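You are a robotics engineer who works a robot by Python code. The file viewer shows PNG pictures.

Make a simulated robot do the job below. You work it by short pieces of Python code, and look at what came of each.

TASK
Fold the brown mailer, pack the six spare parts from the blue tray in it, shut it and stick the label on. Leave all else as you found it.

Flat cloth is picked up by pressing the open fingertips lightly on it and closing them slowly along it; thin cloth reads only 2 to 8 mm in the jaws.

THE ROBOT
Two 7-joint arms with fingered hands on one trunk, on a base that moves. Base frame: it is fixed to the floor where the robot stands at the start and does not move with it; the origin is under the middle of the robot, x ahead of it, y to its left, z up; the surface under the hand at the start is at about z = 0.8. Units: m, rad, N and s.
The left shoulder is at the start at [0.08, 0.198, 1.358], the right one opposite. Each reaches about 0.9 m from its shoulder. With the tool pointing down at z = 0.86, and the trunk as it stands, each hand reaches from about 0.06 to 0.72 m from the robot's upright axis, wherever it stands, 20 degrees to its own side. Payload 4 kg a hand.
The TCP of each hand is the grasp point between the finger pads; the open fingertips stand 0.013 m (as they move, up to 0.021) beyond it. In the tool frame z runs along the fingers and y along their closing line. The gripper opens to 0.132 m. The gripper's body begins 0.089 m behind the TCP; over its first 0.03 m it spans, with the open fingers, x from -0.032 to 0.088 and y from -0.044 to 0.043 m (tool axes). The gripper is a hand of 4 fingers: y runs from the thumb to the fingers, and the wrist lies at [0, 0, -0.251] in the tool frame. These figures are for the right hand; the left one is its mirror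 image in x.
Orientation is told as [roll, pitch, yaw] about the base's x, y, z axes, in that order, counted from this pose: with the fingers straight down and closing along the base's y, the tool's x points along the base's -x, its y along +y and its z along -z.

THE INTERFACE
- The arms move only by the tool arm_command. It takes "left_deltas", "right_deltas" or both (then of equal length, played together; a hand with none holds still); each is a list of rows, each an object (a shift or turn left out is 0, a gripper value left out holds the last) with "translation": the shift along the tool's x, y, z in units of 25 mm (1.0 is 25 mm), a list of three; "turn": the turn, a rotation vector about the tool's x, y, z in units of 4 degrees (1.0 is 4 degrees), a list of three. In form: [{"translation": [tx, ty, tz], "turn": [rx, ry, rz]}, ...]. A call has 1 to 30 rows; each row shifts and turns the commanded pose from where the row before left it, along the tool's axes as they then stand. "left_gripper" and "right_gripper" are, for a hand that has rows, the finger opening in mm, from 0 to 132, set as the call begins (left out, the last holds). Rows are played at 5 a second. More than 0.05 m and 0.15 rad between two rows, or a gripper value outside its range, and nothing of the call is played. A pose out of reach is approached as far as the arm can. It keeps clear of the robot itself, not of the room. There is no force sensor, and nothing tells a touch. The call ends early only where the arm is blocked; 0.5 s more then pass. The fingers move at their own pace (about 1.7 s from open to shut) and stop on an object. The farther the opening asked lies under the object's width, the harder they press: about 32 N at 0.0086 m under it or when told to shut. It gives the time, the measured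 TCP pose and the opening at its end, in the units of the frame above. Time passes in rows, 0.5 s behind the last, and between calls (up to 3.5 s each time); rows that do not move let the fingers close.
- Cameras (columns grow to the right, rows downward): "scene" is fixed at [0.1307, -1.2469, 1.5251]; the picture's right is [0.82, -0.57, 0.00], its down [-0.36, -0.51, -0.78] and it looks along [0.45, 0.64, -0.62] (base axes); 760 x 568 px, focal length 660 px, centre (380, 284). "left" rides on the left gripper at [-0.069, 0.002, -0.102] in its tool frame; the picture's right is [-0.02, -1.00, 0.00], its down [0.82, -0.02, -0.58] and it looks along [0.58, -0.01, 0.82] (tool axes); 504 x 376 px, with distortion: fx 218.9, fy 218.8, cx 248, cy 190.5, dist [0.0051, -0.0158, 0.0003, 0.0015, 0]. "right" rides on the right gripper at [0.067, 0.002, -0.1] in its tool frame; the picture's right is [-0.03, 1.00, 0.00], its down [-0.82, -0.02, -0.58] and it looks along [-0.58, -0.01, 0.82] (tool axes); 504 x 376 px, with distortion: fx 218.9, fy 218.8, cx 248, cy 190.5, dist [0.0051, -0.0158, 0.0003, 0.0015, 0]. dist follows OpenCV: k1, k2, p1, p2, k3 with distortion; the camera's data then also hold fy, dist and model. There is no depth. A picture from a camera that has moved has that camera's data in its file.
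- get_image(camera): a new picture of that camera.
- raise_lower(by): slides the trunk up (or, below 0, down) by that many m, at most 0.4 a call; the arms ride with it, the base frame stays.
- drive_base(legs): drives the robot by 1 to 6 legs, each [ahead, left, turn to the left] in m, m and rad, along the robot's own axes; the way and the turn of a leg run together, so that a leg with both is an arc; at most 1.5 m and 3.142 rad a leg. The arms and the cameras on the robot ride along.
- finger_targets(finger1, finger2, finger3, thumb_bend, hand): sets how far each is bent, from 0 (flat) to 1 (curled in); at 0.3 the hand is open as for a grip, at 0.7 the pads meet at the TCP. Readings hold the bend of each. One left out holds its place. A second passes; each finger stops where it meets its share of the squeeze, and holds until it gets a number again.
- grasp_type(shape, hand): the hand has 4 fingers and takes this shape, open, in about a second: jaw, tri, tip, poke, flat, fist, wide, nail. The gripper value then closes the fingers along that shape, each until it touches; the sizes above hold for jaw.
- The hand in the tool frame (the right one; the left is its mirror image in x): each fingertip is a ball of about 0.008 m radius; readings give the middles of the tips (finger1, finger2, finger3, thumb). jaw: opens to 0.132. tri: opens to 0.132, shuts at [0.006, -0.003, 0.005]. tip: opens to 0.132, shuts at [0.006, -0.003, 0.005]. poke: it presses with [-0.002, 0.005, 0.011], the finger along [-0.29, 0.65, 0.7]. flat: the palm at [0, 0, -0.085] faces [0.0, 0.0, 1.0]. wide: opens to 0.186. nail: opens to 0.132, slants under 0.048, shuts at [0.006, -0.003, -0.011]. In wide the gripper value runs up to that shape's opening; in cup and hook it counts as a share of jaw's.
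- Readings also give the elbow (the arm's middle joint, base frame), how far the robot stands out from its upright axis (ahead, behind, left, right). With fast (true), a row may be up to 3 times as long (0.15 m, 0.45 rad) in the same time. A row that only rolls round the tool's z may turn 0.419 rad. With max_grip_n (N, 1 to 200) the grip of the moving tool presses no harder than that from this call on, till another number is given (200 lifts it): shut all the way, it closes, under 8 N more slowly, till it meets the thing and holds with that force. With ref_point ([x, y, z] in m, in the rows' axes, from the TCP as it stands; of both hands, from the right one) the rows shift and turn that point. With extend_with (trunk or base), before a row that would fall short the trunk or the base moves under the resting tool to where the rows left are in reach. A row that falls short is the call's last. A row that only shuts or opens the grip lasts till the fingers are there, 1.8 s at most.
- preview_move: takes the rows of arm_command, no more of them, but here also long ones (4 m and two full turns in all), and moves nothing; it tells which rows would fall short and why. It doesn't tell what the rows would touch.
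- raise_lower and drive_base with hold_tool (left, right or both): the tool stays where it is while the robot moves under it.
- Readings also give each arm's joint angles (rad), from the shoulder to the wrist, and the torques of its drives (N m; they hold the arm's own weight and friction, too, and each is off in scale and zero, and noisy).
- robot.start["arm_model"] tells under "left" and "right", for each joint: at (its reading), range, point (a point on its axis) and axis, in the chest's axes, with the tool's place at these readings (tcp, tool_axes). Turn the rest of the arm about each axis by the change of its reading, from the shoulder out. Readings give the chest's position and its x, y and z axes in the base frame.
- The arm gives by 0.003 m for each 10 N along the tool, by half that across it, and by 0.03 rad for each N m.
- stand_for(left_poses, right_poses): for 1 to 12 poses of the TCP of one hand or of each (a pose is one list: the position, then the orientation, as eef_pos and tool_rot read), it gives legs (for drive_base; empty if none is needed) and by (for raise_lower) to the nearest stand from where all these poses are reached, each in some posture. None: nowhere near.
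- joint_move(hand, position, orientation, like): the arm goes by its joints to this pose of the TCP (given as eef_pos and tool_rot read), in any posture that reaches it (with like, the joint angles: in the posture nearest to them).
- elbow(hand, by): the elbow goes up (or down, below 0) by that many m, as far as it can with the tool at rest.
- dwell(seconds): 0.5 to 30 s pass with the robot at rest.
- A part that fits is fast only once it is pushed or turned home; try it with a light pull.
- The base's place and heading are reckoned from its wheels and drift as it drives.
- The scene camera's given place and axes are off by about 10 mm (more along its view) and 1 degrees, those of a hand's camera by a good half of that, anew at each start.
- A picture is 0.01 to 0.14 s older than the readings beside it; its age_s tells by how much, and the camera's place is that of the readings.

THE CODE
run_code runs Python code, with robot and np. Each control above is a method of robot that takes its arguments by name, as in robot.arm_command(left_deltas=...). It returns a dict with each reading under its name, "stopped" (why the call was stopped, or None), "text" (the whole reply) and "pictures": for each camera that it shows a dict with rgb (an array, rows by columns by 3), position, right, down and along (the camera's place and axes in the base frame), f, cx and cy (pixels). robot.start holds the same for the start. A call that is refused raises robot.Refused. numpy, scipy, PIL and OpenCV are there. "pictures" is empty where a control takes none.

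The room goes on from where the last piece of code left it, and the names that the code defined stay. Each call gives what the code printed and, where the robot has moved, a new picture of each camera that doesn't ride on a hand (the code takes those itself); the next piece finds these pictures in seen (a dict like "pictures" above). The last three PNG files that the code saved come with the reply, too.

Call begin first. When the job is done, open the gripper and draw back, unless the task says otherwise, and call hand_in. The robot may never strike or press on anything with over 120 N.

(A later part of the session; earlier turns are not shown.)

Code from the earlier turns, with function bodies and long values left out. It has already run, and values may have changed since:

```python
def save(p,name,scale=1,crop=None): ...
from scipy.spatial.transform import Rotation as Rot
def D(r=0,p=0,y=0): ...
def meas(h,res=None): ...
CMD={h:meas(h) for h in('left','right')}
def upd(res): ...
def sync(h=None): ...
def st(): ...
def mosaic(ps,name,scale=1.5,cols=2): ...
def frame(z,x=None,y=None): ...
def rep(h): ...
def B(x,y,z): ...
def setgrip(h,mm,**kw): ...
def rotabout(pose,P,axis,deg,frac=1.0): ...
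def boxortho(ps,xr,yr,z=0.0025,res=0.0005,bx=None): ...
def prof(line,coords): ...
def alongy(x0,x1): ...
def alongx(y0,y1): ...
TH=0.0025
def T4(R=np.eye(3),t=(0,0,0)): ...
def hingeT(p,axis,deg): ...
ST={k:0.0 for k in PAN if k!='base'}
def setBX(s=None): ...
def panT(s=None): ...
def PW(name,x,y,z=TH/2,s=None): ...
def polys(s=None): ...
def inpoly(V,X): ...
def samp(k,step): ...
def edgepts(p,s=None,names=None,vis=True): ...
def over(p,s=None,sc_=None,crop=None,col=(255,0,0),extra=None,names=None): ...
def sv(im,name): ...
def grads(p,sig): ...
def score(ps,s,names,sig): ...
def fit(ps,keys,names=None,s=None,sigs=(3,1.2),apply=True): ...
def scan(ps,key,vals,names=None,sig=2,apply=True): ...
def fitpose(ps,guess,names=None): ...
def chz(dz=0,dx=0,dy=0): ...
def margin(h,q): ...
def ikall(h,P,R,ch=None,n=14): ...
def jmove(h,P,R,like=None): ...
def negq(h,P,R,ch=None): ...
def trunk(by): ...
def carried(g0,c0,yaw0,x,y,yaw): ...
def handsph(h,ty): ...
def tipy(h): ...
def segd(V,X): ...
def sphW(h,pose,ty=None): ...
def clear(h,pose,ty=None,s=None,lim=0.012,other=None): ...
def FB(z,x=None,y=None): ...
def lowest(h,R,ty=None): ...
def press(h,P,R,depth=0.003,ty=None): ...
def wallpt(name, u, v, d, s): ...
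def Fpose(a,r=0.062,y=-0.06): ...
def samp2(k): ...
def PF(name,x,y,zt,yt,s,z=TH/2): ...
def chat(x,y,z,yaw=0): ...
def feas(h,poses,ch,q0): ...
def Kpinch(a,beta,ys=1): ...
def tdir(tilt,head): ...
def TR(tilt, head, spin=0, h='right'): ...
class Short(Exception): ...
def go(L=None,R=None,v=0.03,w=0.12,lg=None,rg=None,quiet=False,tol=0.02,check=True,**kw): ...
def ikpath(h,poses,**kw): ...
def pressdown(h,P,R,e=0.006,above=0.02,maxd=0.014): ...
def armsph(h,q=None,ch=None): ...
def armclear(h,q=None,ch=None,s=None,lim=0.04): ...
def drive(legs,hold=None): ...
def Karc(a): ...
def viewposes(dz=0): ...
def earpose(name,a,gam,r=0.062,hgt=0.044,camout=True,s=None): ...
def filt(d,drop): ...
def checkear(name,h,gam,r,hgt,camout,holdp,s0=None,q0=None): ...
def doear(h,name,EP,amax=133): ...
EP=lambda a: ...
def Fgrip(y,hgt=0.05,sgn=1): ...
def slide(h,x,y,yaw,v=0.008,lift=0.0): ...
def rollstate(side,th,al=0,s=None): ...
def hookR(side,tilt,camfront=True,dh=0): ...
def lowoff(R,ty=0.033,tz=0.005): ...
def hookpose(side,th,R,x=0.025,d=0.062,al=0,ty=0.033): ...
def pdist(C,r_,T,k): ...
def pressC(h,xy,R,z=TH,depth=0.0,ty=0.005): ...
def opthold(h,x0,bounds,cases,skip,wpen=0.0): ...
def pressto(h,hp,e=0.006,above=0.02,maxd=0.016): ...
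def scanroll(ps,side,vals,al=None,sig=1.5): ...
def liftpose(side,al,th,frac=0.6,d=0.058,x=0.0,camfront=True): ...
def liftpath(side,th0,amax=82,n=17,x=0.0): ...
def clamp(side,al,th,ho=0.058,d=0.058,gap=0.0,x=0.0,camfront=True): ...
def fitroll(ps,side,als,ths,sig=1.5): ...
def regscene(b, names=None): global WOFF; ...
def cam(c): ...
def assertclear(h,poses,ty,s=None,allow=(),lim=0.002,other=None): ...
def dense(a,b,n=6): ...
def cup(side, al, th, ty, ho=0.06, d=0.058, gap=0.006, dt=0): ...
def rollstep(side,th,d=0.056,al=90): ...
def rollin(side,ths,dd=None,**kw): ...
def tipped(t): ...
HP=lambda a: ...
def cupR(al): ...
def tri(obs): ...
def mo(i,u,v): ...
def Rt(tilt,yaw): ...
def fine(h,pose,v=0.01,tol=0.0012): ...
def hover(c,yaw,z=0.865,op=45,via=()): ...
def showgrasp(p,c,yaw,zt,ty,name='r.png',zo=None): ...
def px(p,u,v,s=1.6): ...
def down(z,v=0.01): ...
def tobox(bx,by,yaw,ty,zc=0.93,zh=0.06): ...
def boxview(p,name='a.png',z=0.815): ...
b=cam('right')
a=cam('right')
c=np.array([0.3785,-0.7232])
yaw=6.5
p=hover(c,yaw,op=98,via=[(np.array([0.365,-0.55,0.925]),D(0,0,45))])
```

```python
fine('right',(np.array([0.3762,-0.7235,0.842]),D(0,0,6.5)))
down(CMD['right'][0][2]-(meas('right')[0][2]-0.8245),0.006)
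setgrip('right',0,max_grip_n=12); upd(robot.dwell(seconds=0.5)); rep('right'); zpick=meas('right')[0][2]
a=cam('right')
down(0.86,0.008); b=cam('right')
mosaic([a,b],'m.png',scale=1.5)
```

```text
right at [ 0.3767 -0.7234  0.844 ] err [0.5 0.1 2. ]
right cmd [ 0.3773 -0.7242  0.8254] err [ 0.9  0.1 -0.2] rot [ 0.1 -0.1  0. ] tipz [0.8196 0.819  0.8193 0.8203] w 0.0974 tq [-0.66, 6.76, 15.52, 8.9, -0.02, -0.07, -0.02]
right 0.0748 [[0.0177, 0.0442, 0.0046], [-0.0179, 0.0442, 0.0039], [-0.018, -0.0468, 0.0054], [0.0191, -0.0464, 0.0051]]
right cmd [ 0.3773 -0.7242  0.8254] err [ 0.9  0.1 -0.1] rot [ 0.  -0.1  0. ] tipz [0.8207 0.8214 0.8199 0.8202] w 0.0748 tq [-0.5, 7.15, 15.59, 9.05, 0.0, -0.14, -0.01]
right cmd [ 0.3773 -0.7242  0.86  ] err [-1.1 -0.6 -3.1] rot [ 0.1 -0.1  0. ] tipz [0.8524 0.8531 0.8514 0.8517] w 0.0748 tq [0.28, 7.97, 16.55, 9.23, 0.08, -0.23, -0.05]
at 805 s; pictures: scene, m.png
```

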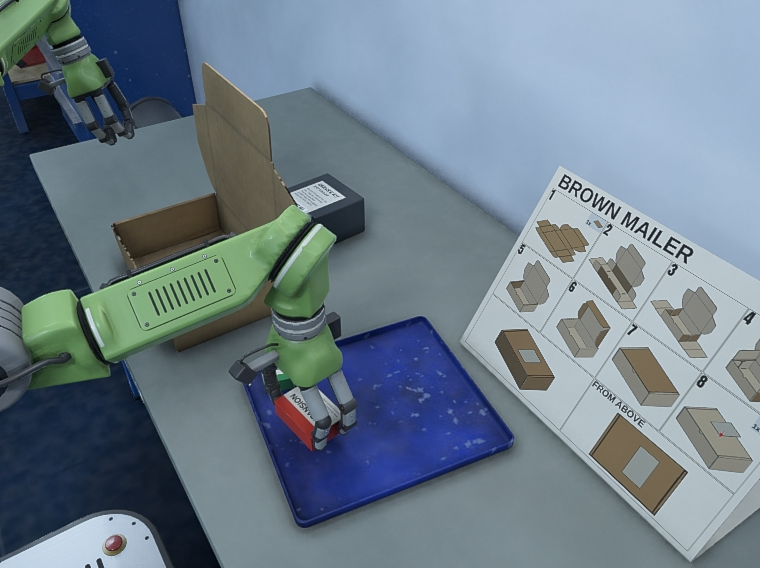

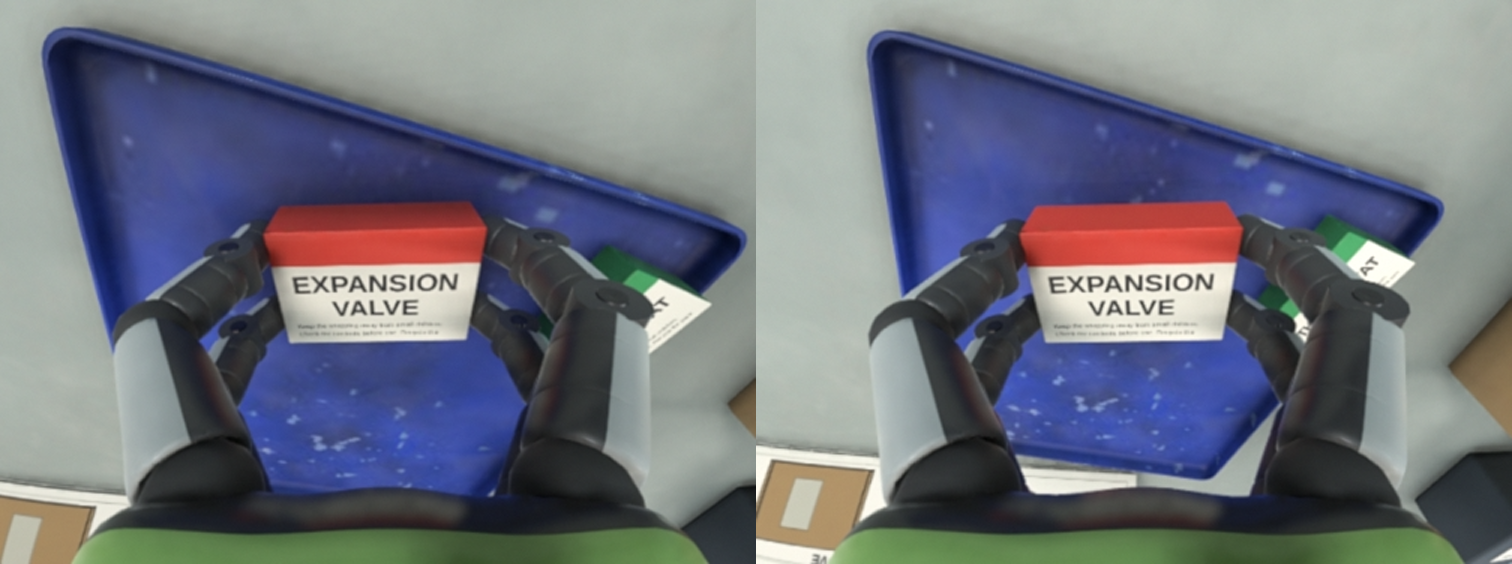

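```python
tobox(0.0,0.092,90,0.046,zc=0.92,zh=0.052)
upd(robot.dwell(seconds=0.5)); a=cam('right'); boxview(a,z=0.82)
```

```text
right cmd [ 0.3824 -0.2426  0.852 ] err [ 0.3  1.2 -1.6] rot [ 0.1  0.1 -0. ] tipz [0.8458 0.8466 0.845  0.8452] w 0.0747 tq [-0.27, 17.84, 17.6, 9.4, 0.07, -0.17, -0.02]
at 814 s; pictures: scene, a.png
```

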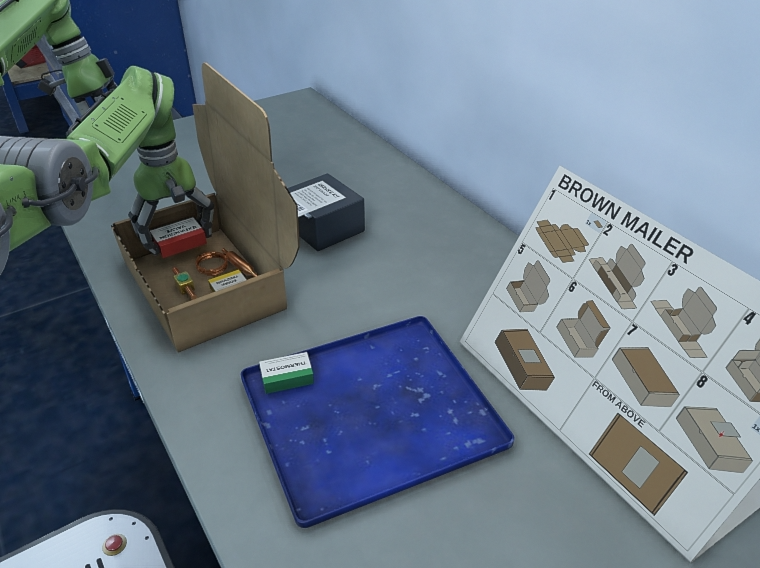

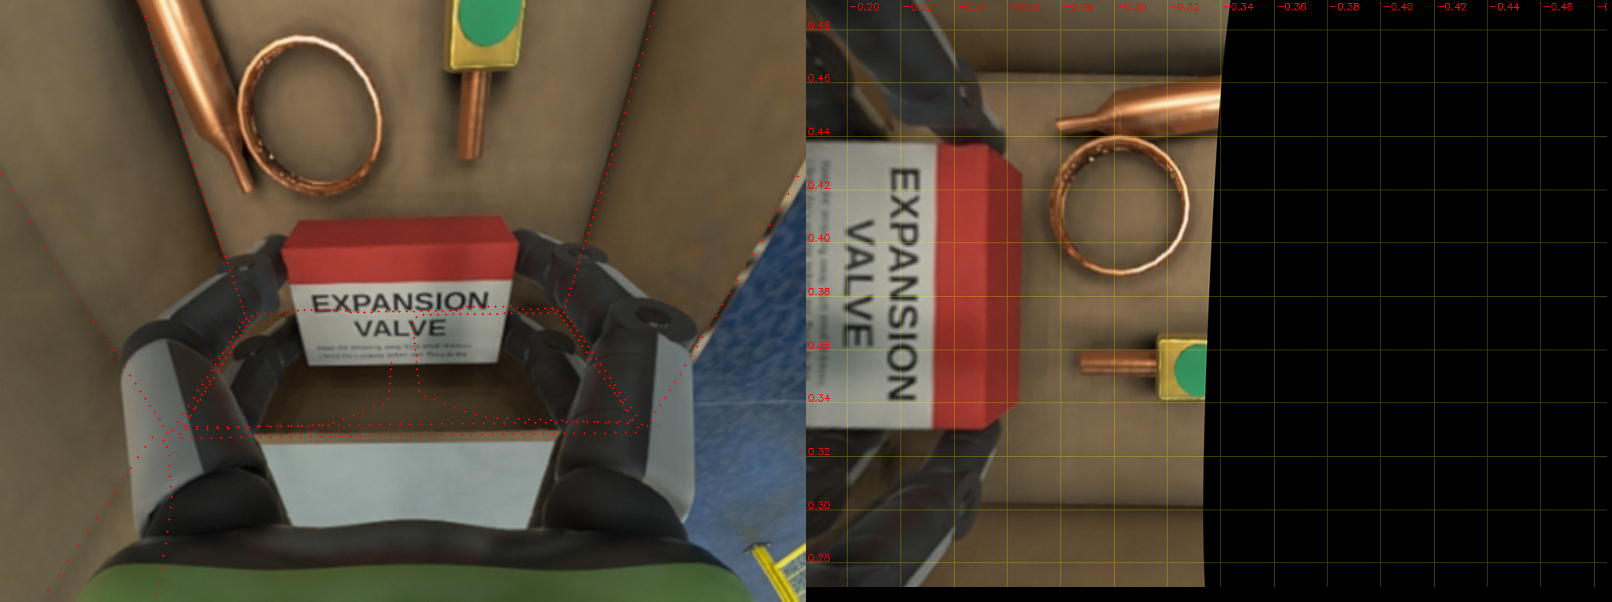

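```python
go(R=(B(0,0.0875,0.032),Rt(0,90)),v=0.008,quiet=True); rep('right')
down(CMD['right'][0][2]-(meas('right')[0][2]-0.8232),0.004)
setgrip('right',90); down(0.92,0.015); a=cam('right'); boxview(a,z=0.82)
c=np.array([0.4005,-0.6106]); yaw=73
p=hover(c,yaw,op=86,via=[(np.array([0.365,-0.45,0.925]),D(0,0,85)),(np.array([0.365,-0.60,0.925]),D(0,0,75))])
showgrasp(p,c,yaw,0.826,0.051)
```

```text
right cmd [ 0.3823 -0.2471  0.832 ] err [-1.2 -0.4 -1.6] rot [0.1 0.1 0. ] tipz [0.8259 0.8266 0.8249 0.8252] w 0.0747 tq [0.15, 18.53, 17.33, 8.85, -0.02, -0.08, -0.08]
right cmd [ 0.3823 -0.2471  0.8248] err [-2.2 -0.2 -1.9] rot [0.1 0.1 0. ] tipz [0.8184 0.8191 0.8174 0.8177] w 0.0747 tq [0.08, 17.75, 17.94, 9.61, 0.05, -0.08, -0.05]
right 0.0875 [[0.0174, 0.0533, 0.0059], [-0.0185, 0.0533, 0.0069], [-0.0182, -0.0537, 0.0061], [0.0197, -0.0534, 0.0044]]
right cmd [ 0.3823 -0.2471  0.92  ] err [-2.1  3.7 -2.4] rot [0.1 0.1 0. ] tipz [0.9117 0.9108 0.9115 0.9131] w 0.0875 tq [-0.63, 17.59, 16.99, 8.41, 0.04, -0.19, 0.0]
right at [ 0.402  -0.6112  0.8663] err [ 1.5 -0.6  1.3]
at 827 s; pictures: scene, a.png, r.png
```

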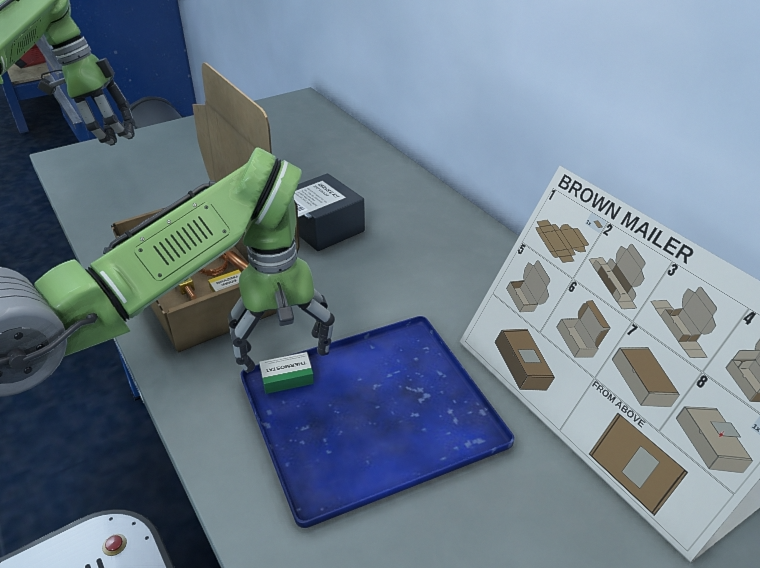

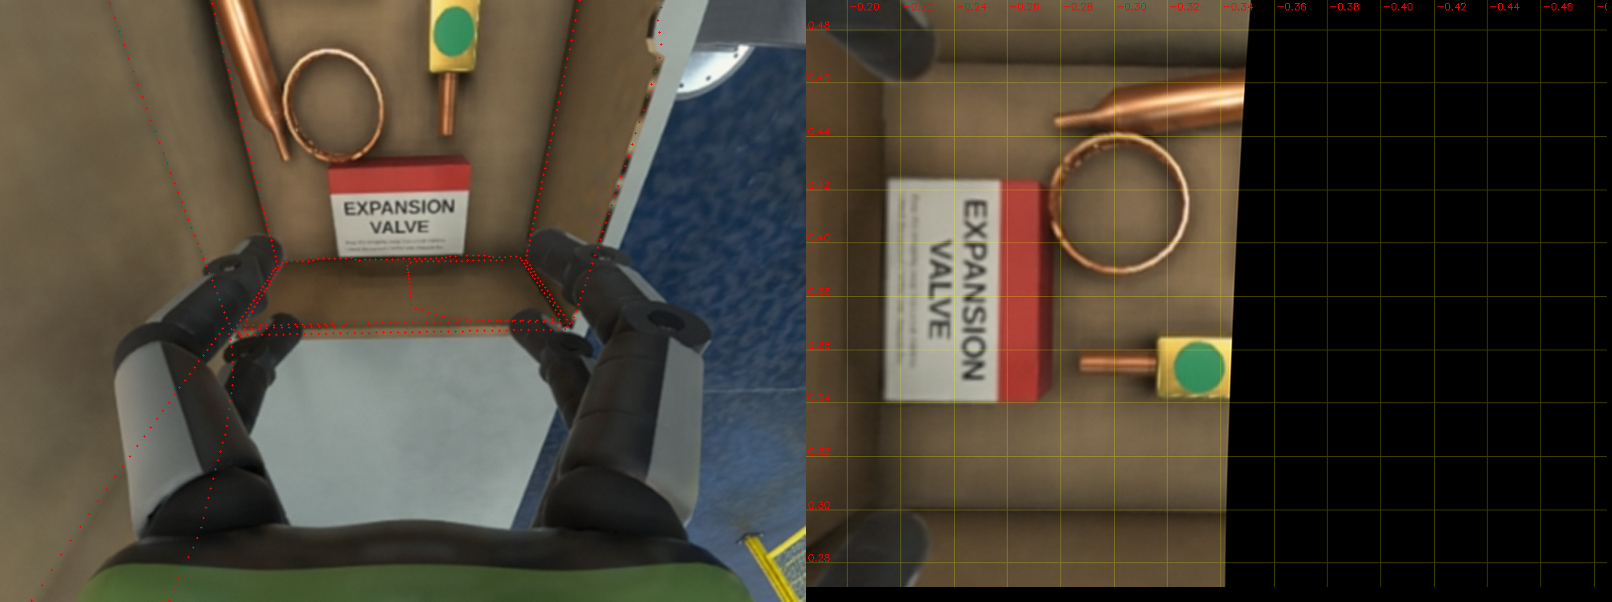

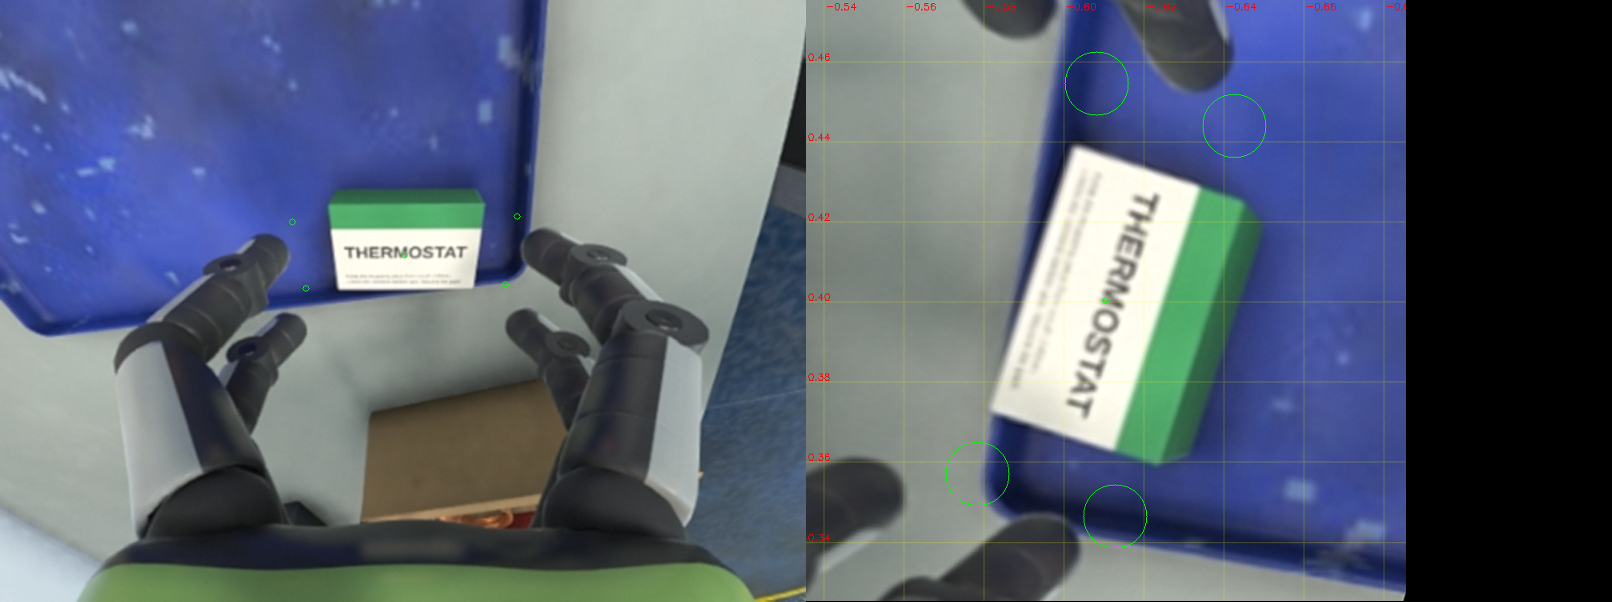

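```python
fine('right',(np.array([0.3992,-0.6135,0.84]),D(0,0,72.5)))
down(CMD['right'][0][2]-(meas('right')[0][2]-0.8245),0.005)
setgrip('right',0,max_grip_n=12); upd(robot.dwell(seconds=0.5)); rep('right'); zpick=meas('right')[0][2]
a=cam('right')
down(0.86,0.008); b=cam('right')
mosaic([a,b],'m.png',scale=1.5)
```

```text
right at [ 0.3981 -0.6146  0.84  ] err [-1.1 -1.1  0. ]
right cmd [ 0.3994 -0.6153  0.8269] err [-1.2  0.4 -2. ] rot [0.2 0.2 0.3] tipz [0.8199 0.8185 0.8186 0.8194] w 0.0866 tq [-0.45, 6.47, 13.86, 8.18, -0.01, -0.21, -0.06]
right 0.0647 [[0.0177, 0.0384, 0.005], [-0.0183, 0.0378, 0.0043], [-0.018, -0.0406, 0.0043], [0.0183, -0.0419, 0.0047]]
right cmd [ 0.3994 -0.6153  0.8269] err [-1.4  1.3 -2.3] rot [0.3 0.1 0.3] tipz [0.8196 0.8205 0.8203 0.8197] w 0.0647 tq [-0.57, 8.02, 15.92, 9.02, 0.02, -0.14, -0.03]
right cmd [ 0.3994 -0.6153  0.86  ] err [-0.7  0.8 -4.5] rot [ 0.3 -0.   0.3] tipz [0.8504 0.8513 0.8512 0.8507] w 0.0647 tq [-0.58, 8.25, 16.11, 8.39, 0.13, -0.23, 0.0]
at 834 s; pictures: scene, m.png
```

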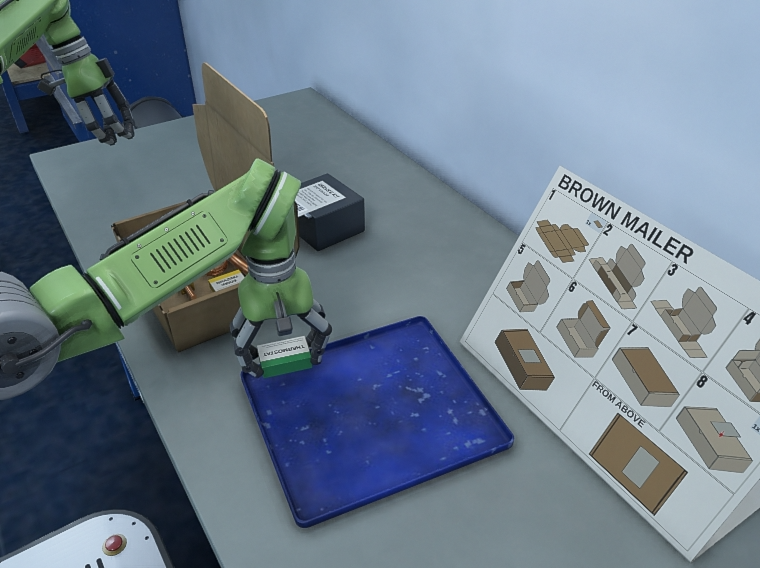

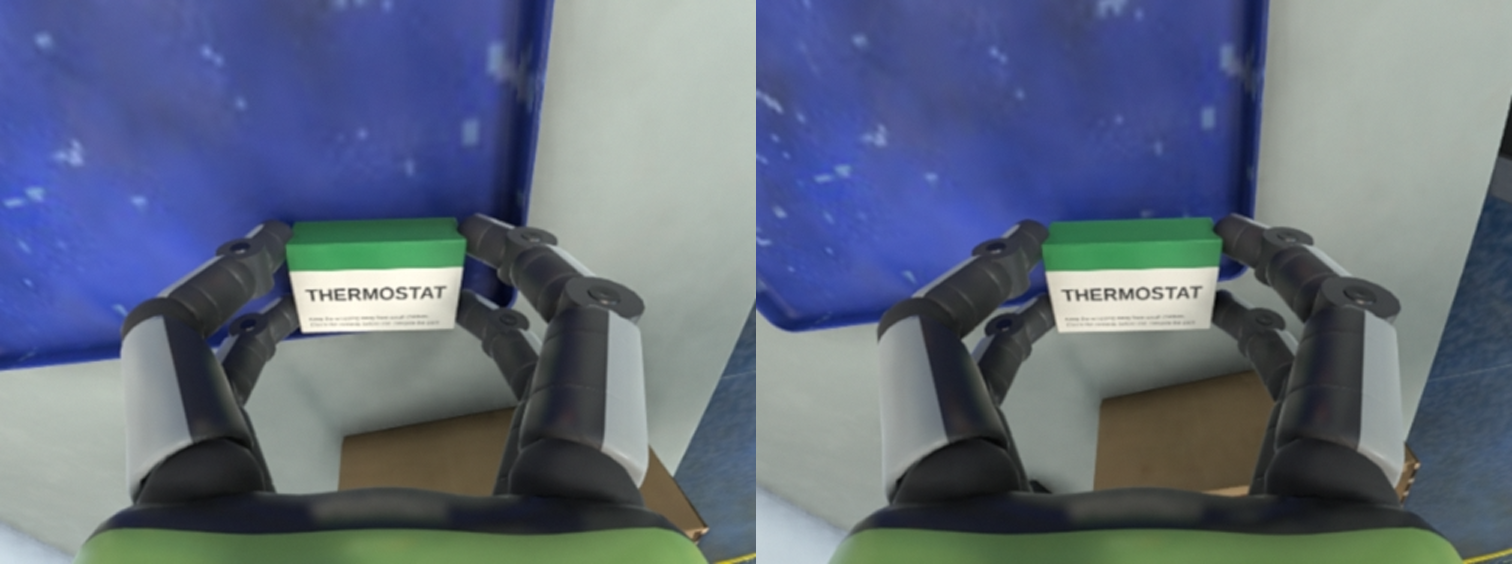

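```python
tobox(0.0,-0.088,90,0.041,zc=0.92,zh=0.045)
go(R=(B(0,-0.088,0.031),Rt(0,90)),v=0.006,quiet=True); rep('right')
down(CMD['right'][0][2]-(meas('right')[0][2]-0.8226),0.004)
setgrip('right',80); down(0.92,0.015)
go(R=(B(-0.01,0,0.14),Rt(0,0)),v=0.025,w=0.15,rg=110); upd(robot.dwell(seconds=0.5))
a=cam('right'); fit([a],['x','y','yaw']); boxview(a,z=0.82)
```

```text
right cmd [ 0.3797 -0.4226  0.845 ] err [-1.6  0.7 -1.7] rot [ 0.2 -0.1  0.2] tipz [0.8382 0.839  0.8391 0.8385] w 0.0646 tq [-0.12, 11.1, 16.58, 8.63, 0.11, -0.18, -0.02]
right cmd [ 0.3797 -0.4226  0.831 ] err [-0.5  1.6 -1.9] rot [ 0.3 -0.   0.2] tipz [0.824  0.8249 0.8249 0.8242] w 0.0646 tq [-1.0, 10.78, 16.89, 9.3, 0.02, -0.03, -0.05]
right cmd [ 0.3797 -0.4226  0.8245] err [ 0.4  2.1 -2. ] rot [ 0.2 -0.   0.2] tipz [0.8174 0.8183 0.8183 0.8176] w 0.0646 tq [-0.35, 10.34, 16.45, 9.01, 0.01, -0.23, 0.03]
right 0.0806 [[0.0184, 0.0484, 0.0049], [-0.0185, 0.0482, 0.0051], [-0.0176, -0.0488, 0.0052], [0.0182, -0.0474, 0.0055]]
right cmd [ 0.3797 -0.4226  0.92  ] err [-1.  -1.  -2.5] rot [ 0.3 -0.1  0.2] tipz [0.9124 0.9124 0.9125 0.912 ] w 0.0806 tq [0.33, 10.75, 16.45, 8.16, 0.09, -0.22, -0.02]
left [0.381  0.008  0.9406] rpy [  4.9  17.4 147.9] err mm [1.5 1.3 0.2] deg [-0.1  0.2 -0. ] grip 0.0 q [ 0.86 -0.2   1.67  0.22  1.06 -2.14 -2.21]
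right [ 0.3691 -0.3324  0.9377] rpy [-0.   0.2 -0.9] err mm [-1.9  2.  -2.3] deg [0.  0.2 0. ] grip 0.1076 q [-0.78 -0.02  1.49  0.27  0.76 -2.16 -0.04]
fit {'x': 0.3774, 'y': -0.3344, 'yaw': -0.9} 430.3
at 848 s; pictures: scene, a.png
```

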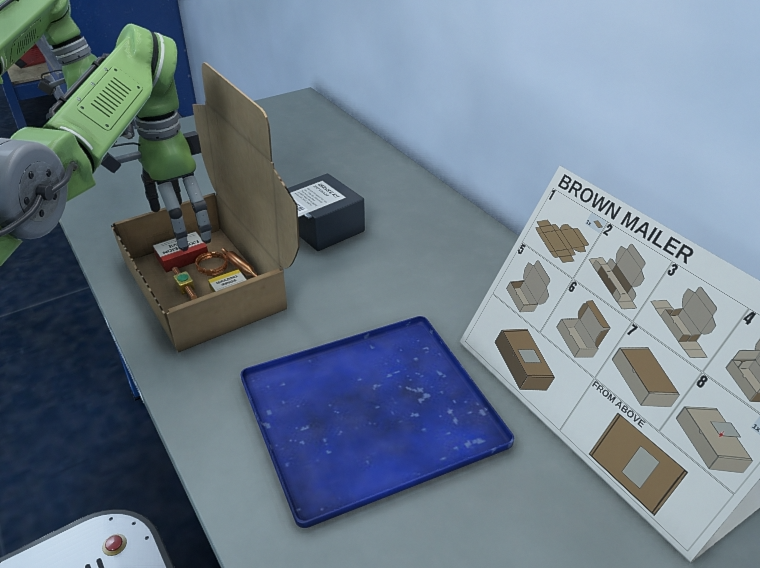

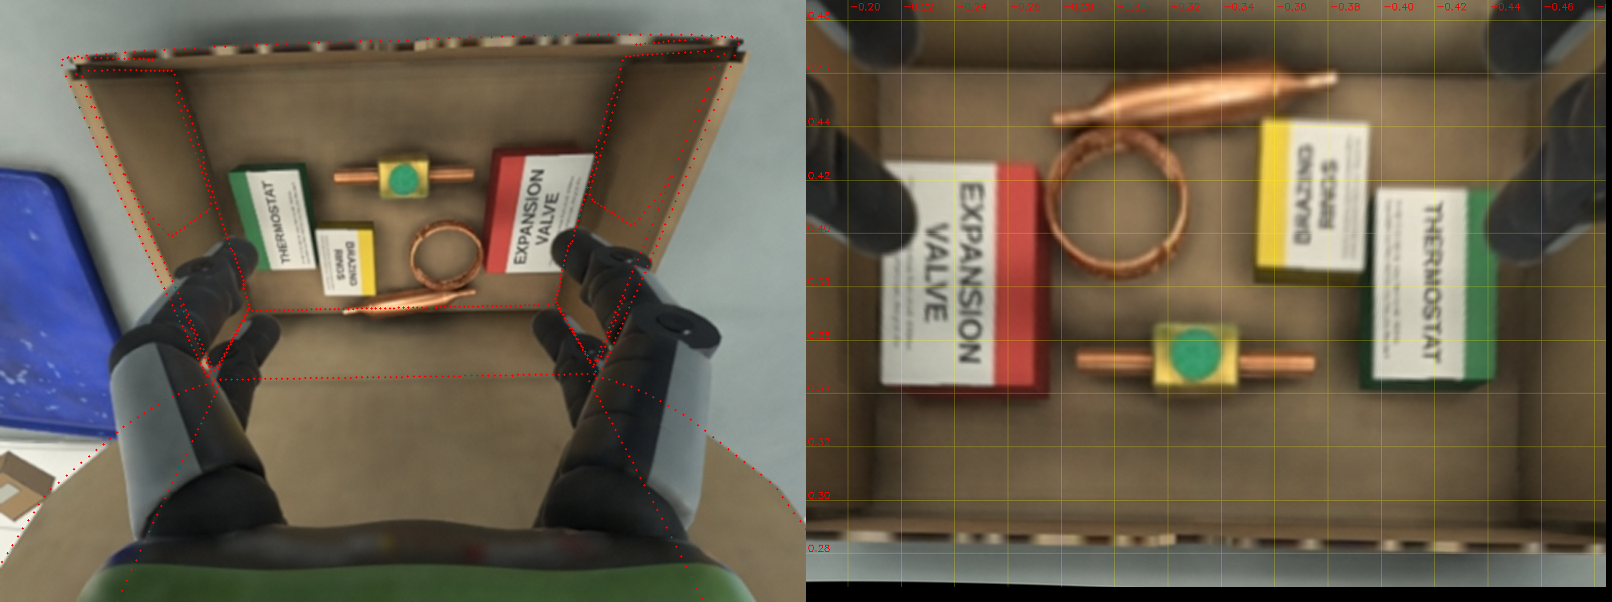

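```python
HS={'L':'left','R':'right'}
def PFx(name,x,y,zt,xt,s,z=TH/2):
    T=panT(s)[name]; R=T[:3,:3]@frame(zt,x=xt); return (PW(name,x,y,z,s)-0.005*R[:,2],R)
def dustpose(side,s,gam=32,u0=0.138,w0=0.042,back=0):
    sy=1 if side=='L' else -1; g=np.radians(gam); zt=np.array([-np.cos(g),-sy*np.sin(g),0]); cd=np.array([-np.sin(g),sy*np.cos(g),0])
    P,R=PFx('d'+side,0.17+u0,sy*(0.127+w0),zt,-sy*cd,s); return (P-back*R[:,2],R)
def tuckpose(side,s,d=0.043,dep=0.024,back=0,gam=0):
    sy=1 if side=='L' else -1; g=np.radians(gam)
    P,R=PFx('tuck',0.3495+d,sy*(0.1215-dep),[-np.sin(g),-sy*np.cos(g),0],[-sy*np.cos(g),np.sin(g),0],s); return (P-back*R[:,2],R)
S0={**ST,'x':0.365,'y':0.0,'yaw':0.0,'lid':0}
K0=S0['K']
print('tuck')
for ph in (0,30,60,76,85): print(ph,filt(clear('left',tuckpose('L',{**S0,'tuck':ph}),0.009,{**S0,'tuck':ph},lim=0.025),['tuck']))
for gam in(28,32,36):
  for ph0 in (35,45):
    print('gam',gam,'tuck',ph0)
    for a,psi in((0,0),(50,0),(97,0),(97,30),(97,52),(97,57)):
        s={**S0,'tuck':ph0,'dL':a,'dR':a,'lid':psi+(90-K0 if psi else 0)}
        print('  ',a,psi,filt(clear('left',dustpose('L',s,gam),0.009,s,lim=0.015),['dL']))
```

```text
tuck
0 {'lid': 'f2T 17'}
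30 {'lid': 'f1T 17'}
60 {'lid': 'f1T 17'}
76 {'lid': 'f2T 17', 'dL': 'palm 18'}
85 {'lid': 'f2m 16', 'dL': 'palm 13'}
gam 28 tuck 35
   0 0 {}
   50 0 {}
   97 0 {'tuck': 'f1p 14'}
   97 30 {'tuck': 'f1p 14'}
   97 52 {'tuck': 'f1p 14'}
   97 57 {'tuck': 'f1p 14', 'oL': 'f3d 11', 'tL': 'f3d 11', 'iL': 'f3d 12'}
gam 28 tuck 45
   0 0 {}
   50 0 {}
   97 0 {'tuck': 'f1p 2'}
   97 30 {'tuck': 'f1p 2'}
   97 52 {'tuck': 'f1p 2'}
   97 57 {'tuck': 'f1p 2', 'oL': 'f3d 11', 'tL': 'f3d 11', 'iL': 'f3d 12'}
gam 32 tuck 35
   0 0 {}
   50 0 {}
   97 0 {}
   97 30 {}
   97 52 {}
   97 57 {'F': 'f0p 15', 'oL': 'f3d 10', 'tL': 'f3d 10', 'iL': 'f3d 12', 'eFL': 'f3d 14'}
gam 32 tuck 45
   0 0 {}
   50 0 {}
   97 0 {'tuck': 'f1p 7'}
   97 30 {'tuck': 'f1p 7'}
   97 52 {'tuck': 'f1p 7'}
   97 57 {'F': 'f0p 15', 'tuck': 'f1p 7', 'oL': 'f3d 10', 'tL': 'f3d 10', 'iL': 'f3d 12', 'eFL': 'f3d 14'}
gam 36 tuck 35
   0 0 {}
   50 0 {}
   97 0 {}
   97 30 {}
   97 52 {}
   97 57 {'F': 'f0p 11', 'oL': 'f3d 10', 'tL': 'f3d 10', 'iL': 'f3d 11', 'eFL': 'f3d 14'}
gam 36 tuck 45
   0 0 {}
   50 0 {}
   97 0 {'tuck': 'f1p 13'}
   97 30 {'tuck': 'f1p 13'}
   97 52 {'tuck': 'f1p 13'}
   97 57 {'F': 'f0p 11', 'tuck': 'f1p 13', 'oL': 'f3d 10', 'tL': 'f3d 10', 'iL': 'f3d 11', 'eFL': 'f3d 14'}
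at 848 s; pictures: none, as the robot has not moved
```

```python
def dpath(side,gam=32,S_=None,psi=54):
    S_=S_ or S0; out=[dustpose(side,S_,gam,back=0.05)]
    for a in np.linspace(0,97,7): out.append(dustpose(side,{**S_,'dL':a,'dR':a},gam))
    for l in np.linspace(0,psi+3,6)[1:]: out.append(dustpose(side,{**S_,'dL':97,'dR':97,'lid':l},gam))
    out.append(dustpose(side,{**S_,'dL':97,'dR':97,'lid':psi+3},gam,back=0.07))
    return out
import time
t0=time.time()
P_=dpath('L')
print([np.round(p[0]-0.251*p[1][:,2],3).tolist() for p in P_])
for bx in(-0.12,-0.18,-0.24):
  for cz in(1.22,1.3,1.38):
    ch=chat(bx,0,cz)
    for q0 in ikall('left',*P_[1],ch,n=8):
        w,m,qs=feas('left',P_,ch,q0)
        print(bx,cz,np.round(q0,1),'err',round(w,4),'marg',np.round(m,2),'end',np.round(qs[-2],1))
print(time.time()-t0)
```

```text
[[0.479, 0.331, 1.277], [0.477, 0.305, 1.234], [0.428, 0.298, 1.237], [0.382, 0.277, 1.239], [0.344, 0.245, 1.241], [0.317, 0.203, 1.242], [0.302, 0.155, 1.243], [0.301, 0.105, 1.243], [0.232, 0.105, 1.204], [0.173, 0.105, 1.153], [0.124, 0.105, 1.09], [0.089, 0.105, 1.02], [0.069, 0.105, 0.944], [-0.001, 0.101, 0.949]]
-0.12 1.22 [ 0.2  0.5  1.3  0.1  2.5  2.8 -1.2] err 0.0124 marg [0.69 0.33 0.23 0.02 0.33 0.02 0.31] end [-0.7 -0.7  0.2  2.3  1.6  0.9  2.7]
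-0.12 1.22 [ 0.2  0.5  1.3  0.2  1.9 -2.8 -1.8] err 0.0124 marg [0.69 0.17 0.02 0.02 0.95 0.02 1.19] end [-0.7 -0.9  0.5  2.1 -1.1 -0.9  0.1]
-0.12 1.3 [ 0.2  0.4  1.   0.5  2.5  2.8 -1.2] err 0.0035 marg [0.69 0.47 0.22 0.25 0.21 0.02 0.02] end [-0.7 -0.5 -0.2  2.2  1.4  0.9  3. ]
-0.12 1.3 [ 0.2  0.4  1.3  0.1  1.5 -2.5 -2.2] err 0.0 marg [0.69 0.09 0.02 0.02 1.19 0.23 0.85] end [-0.7 -0.9  0.5  1.8 -1.4 -0.9  0.5]
-0.12 1.38 [ 0.2  0.4  0.6  0.9  2.6  2.6 -1.1] err 0.029 marg [0.6  0.58 0.24 0.44 0.1  0.07 0.02] end [-0.8 -0.4 -0.2  2.   1.4  1.   3. ]
-0.12 1.38 [ 0.2  0.3  0.8  0.7  1.6 -2.5 -2.1] err 0.0 marg [0.69 0.35 0.56 0.5  1.16 0.2  0.86] end [-0.7 -0.6  0.2  1.7 -1.6 -0.9  0.7]
-0.18 1.22 [ 0.2  0.9  0.9  0.1  2.7  2.6 -1. ] err 0.0 marg [1.1  0.43 0.48 0.02 0.21 0.18 0.32] end [-0.5 -0.6  0.2  2.1  1.8  0.7  2.5]
-0.18 1.22 [ 0.2  0.8  0.8  0.3  1.7 -2.7 -1.9] err 0.0 marg [1.1  0.27 0.18 0.08 1.07 0.11 1.06] end [-0.5 -0.7  0.5  2.  -1.  -0.7 -0.1]
-0.18 1.3 [ 0.2  0.7  0.7  0.4  2.7  2.5 -1. ] err 0.0013 marg [1.09 0.58 0.25 0.22 0.1  0.28 0.02] end [-0.5 -0.5  0.1  2.   1.5  0.7  3. ]
-0.18 1.38 [ 0.2  0.7  0.4  0.6  2.8  2.3 -0.9] err 0.0264 marg [1.02 0.73 0.24 0.46 0.02 0.4  0.02] end [-0.5 -0.3 -0.2  1.9  1.5  0.7  3. ]
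-0.18 1.38 [ 0.2  0.8  0.4  0.6  1.5 -2.4 -2.3] err 0.0 marg [1.1  0.6  0.47 0.52 1.19 0.37 0.7 ] end [-0.5 -0.4  0.   1.7 -1.7 -0.7  0.6]
-0.24 1.22 [ 0.2  1.6 -0.2  0.4  2.8  2.3 -0.9] err 0.0062 marg [1.32 0.51 0.24 0.16 0.02 0.14 0.5 ] end [-0.4 -0.2 -0.2  2.2  2.1  0.7  2.3]
-0.24 1.22 [ 0.2  1.6 -0.2  0.3  1.4 -2.3 -2.3] err 0.2193 marg [1.25 0.2  0.02 0.02 1.14 0.44 0.58] end [-0.5  0.9 -0.4  0.1 -1.7 -2.1  2.1]
14.737937211990356
at 848 s; pictures: none, as the robot has not moved
```

```python
P_=[tuckpose('L',S0,back=0.05)]+[tuckpose('L',{**S0,'tuck':ph}) for ph in np.linspace(0,85,6)]+[tuckpose('L',{**S0,'tuck':40},back=0.05)]
for bx in(-0.10,-0.17):
  for cz in(1.3,1.38):
    ch=chat(bx,0,cz)
    for q0 in ikall('left',*P_[1],ch,n=8):
        w,m,qs=feas('left',P_,ch,q0)
        print('tuck',bx,cz,np.round(q0,1),'err',round(w,4),'marg',np.round(m,2),'end',np.round(qs[-2],1))
```

```text
tuck -0.1 1.3 [ 0.3  0.2  0.9  0.5 -2.4  2.4  2.4] err 0.0 marg [1.45 1.26 0.76 0.49 0.28 0.24 0.59] end [ 0.3  0.1  0.7  0.9 -2.5  2.4  1. ]
tuck -0.1 1.3 [ 0.3  0.2  1.1  0.2  2.5 -2.4  0.9] err 0.0 marg [1.45 1.17 0.49 0.06 0.19 0.22 1.96] end [ 0.3  0.   1.   0.6  2.5 -2.5 -0.4]
tuck -0.1 1.38 [ 0.3  0.4  0.4  0.8 -2.5  2.4  2.3] err 0.0 marg [1.45 1.45 0.69 0.7  0.21 0.22 0.7 ] end [ 0.3  0.3  0.2  1.  -2.5  2.5  0.8]
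tuck -0.1 1.38 [ 0.3  0.4  0.5  0.7  2.5 -2.4  0.9] err 0.0 marg [1.45 1.39 0.81 0.54 0.2  0.22 1.98] end [ 0.3  0.3  0.4  1.   2.5 -2.5 -0.5]
tuck -0.17 1.3 [ 0.3  0.7  0.4  0.5 -2.4  2.3  2.3] err 0.0 marg [1.5  1.29 0.69 0.38 0.3  0.34 0.65] end [ 0.3  0.5  0.3  0.9 -2.4  2.4  0.9]
tuck -0.17 1.3 [ 0.3  0.7  0.6  0.1  2.4 -2.3  0.8] err 0.0 marg [1.5  1.24 0.86 0.02 0.32 0.34 2.19] end [ 0.3  0.4  0.6  0.5  2.5 -2.4 -0.5]
tuck -0.17 1.38 [ 0.3  1.  -0.1  0.4  2.3 -2.3  0.6] err 0.0085 marg [1.5  1.03 0.24 0.29 0.38 0.36 2.31] end [ 0.3  0.8 -0.2  0.8  2.4 -2.4 -0.7]
tuck -0.17 1.38 [ 0.3  1.1 -0.1  0.3 -2.5  2.3  2. ] err 0.0085 marg [1.5  0.77 0.02 0.02 0.18 0.43 1.04] end [ 0.3  1.3 -0.4  0.1 -2.6  2.3  0.2]
at 848 s; pictures: none, as the robot has not moved
```

```python
drive([[-0.085,0.24,0.014]]); 
upd(robot.raise_lower(by=0.03)); sync()
go(R=(B(-0.01,-0.06,0.14),Rt(0,0)),v=0.03,rg=36); upd(robot.dwell(seconds=0.5))
a=cam('right'); fitpose([a],[(0,0,0),(0.005,0,0),(-0.005,0,0),(0,0.006,0),(0,-0.006,0)])
sv(over(a),'a.png')
```

```text
base [-0.1332, -0.2164, 0.002] [-0.1295, -0.21, 1.3223] []
left [0.2941 0.2637 0.9692] rpy [  4.9  17.5 148.5] err mm [-0.3 -0.5  0.5] deg [0. 0. 0.] grip 0.0 q [ 0.86 -0.19  1.68  0.21  1.07 -2.15 -2.2 ]
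right [ 0.3664 -0.394   0.9416] rpy [ 0.2 -0.1 -0.5] err mm [-0.1  0.2  1.6] deg [ 0.2 -0.1  0.4] grip 0.0351 q [-0.04 -0.33  1.46  0.72  0.86 -2.33 -0.66]
fit {'x': 0.3862, 'y': -0.3274, 'yaw': -0.9} 424.2
at 855 s; pictures: scene, a.png
```

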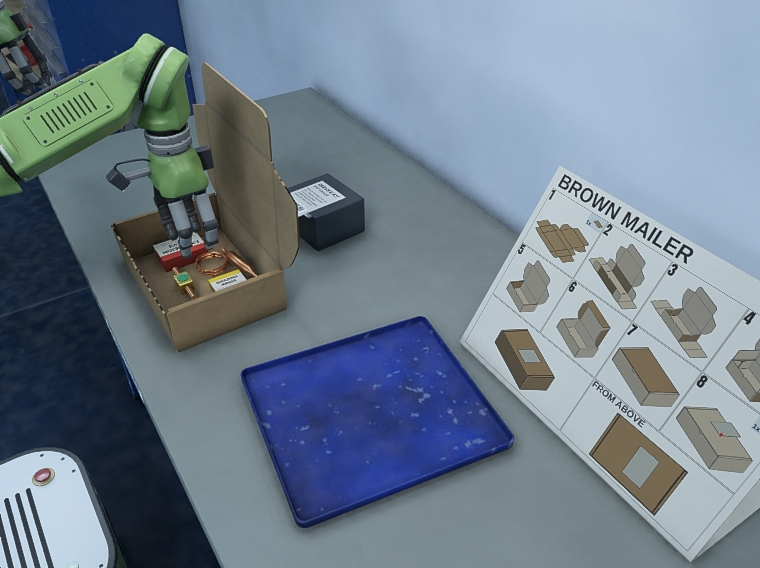

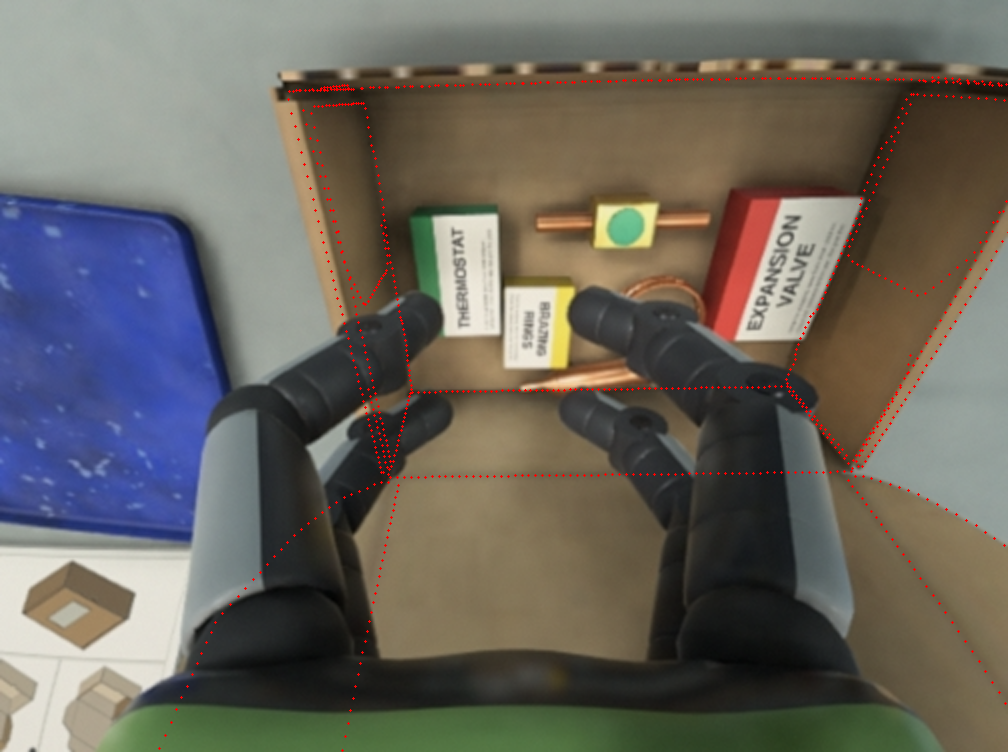

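```python
g=(B(0,-0.134,0.058),hookR('R',0)); up=(g[0]+np.array([0,0,0.06]),g[1])
go(R=up,v=0.025,quiet=True); go(R=g,v=0.012,quiet=True)
setgrip('right',0,max_grip_n=20); rep('right')
slide('right',0.376,-0.17,-0.5,v=0.010); rep('right')
slide('right',0.368,0.0,0,v=0.010); rep('right')
a=cam('right'); sv(over(a),'a.png')
```

```text
right 0.013 [[0.0178, 0.0039, 0.0039], [-0.0179, 0.0027, 0.0036], [-0.0175, -0.0149, 0.0045], [0.017, -0.015, 0.0041]]
right cmd [ 0.3842 -0.4614  0.858 ] err [-1.5  1.2 -1. ] rot [ 0.1 -0.2  0.3] tipz [0.8531 0.8535 0.8525 0.8528] w 0.013 tq [-0.85, 12.6, 17.66, 9.87, 0.27, 0.03, -0.07]
right cmd [ 0.3748 -0.304   0.858 ] err [ 0.7 -0.4  0.3] rot [-0.2  0.  -0.1] tipz [0.8544 0.8547 0.8539 0.8543] w 0.013 tq [-1.35, 12.86, 17.68, 9.51, 0.28, 0.1, -0.06]
right cmd [ 0.368 -0.134  0.858] err [-1.4 -0.3  0.3] rot [-0.3  0.  -0.2] tipz [0.8547 0.8547 0.8539 0.8543] w 0.0133 tq [-0.56, 15.91, 18.62, 10.21, 0.22, 0.09, -0.07]
at 867 s; pictures: scene, a.png
```

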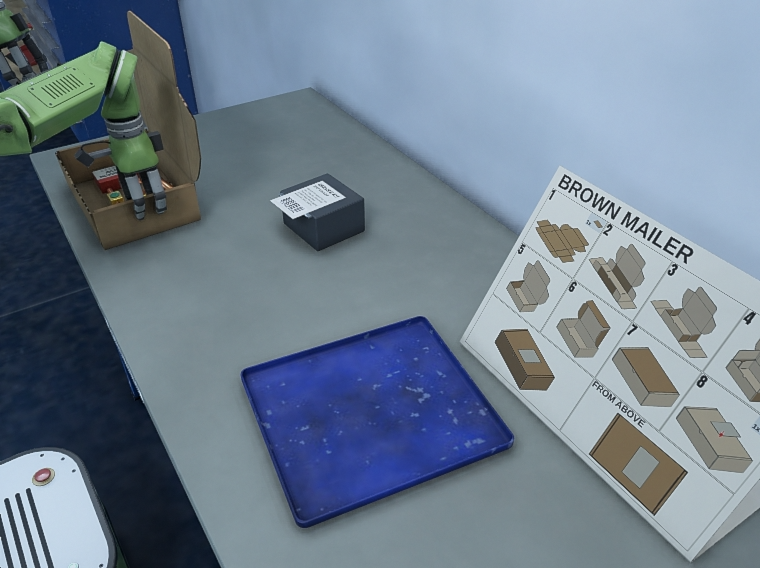

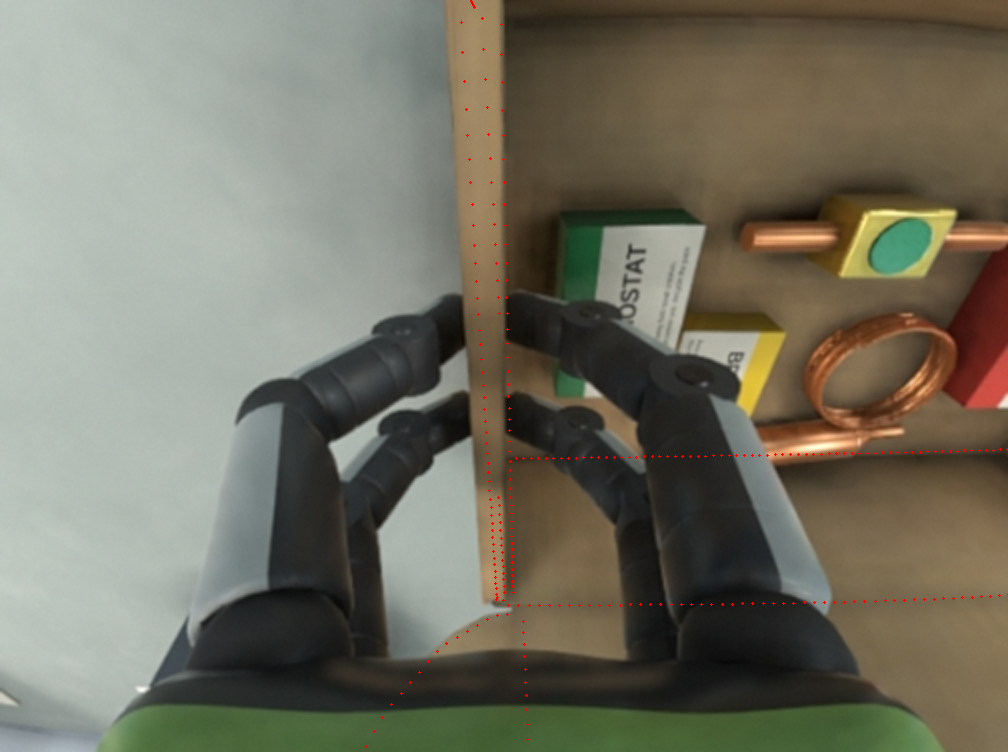

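```python
setgrip('right',36); down(0.94,0.015)
LP=[]
go(R=(np.array([0.38,-0.30,0.95]),D(0,0,0)),v=0.03,rg=132,quiet=True)
def Rw(tilt,yaw=0,head=0): return Rot.from_euler('z',head,degrees=True).as_matrix()@Rot.from_euler('y',-tilt,degrees=True).as_matrix()@D(0,0,yaw)
for P,R in ((np.array([0.50,-0.31,0.98]),Rw(10)),(np.array([0.50,-0.39,0.96]),Rw(20,0,25)),(np.array([0.47,-0.31,0.92]),Rw(45))):
    go(R=(P,R),v=0.03,quiet=True); upd(robot.dwell(seconds=0.5)); LP.append(cam('right'))
st()
mosaic(LP,'m.png',scale=1.6)
save(cam('scene'),'z.png',scale=10,crop=(260,160,380,260))
```

```text
right 0.0354 [[0.0187, 0.025, 0.005], [-0.0182, 0.0256, 0.0052], [-0.0181, -0.0258, 0.0054], [0.0185, -0.0258, 0.0062]]
right cmd [ 0.368 -0.134  0.94 ] err [-0.2  1.4  0.7] rot [-0.2  0.  -0.2] tipz [0.9356 0.9354 0.9354 0.9346] w 0.0354 tq [-0.34, 15.13, 16.8, 8.24, 0.05, -0.22, -0.01]
left [0.2939 0.2645 0.9696] rpy [  4.9  17.5 148.5] err mm [-0.5  0.3  0.9] deg [0. 0. 0.] grip 0.0 q [ 0.86 -0.19  1.68  0.21  1.06 -2.15 -2.2 ]
right [ 0.469  -0.3094  0.9218] rpy [ -0.2 -45.    0.2] err mm [-1.   0.6  1.8] deg [-0.2 -0.   0. ] grip 0.1311 q [-0.29 -0.44  1.01  1.2   0.09 -1.2  -0.91]
at 879 s; pictures: scene, m.png, z.png
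```

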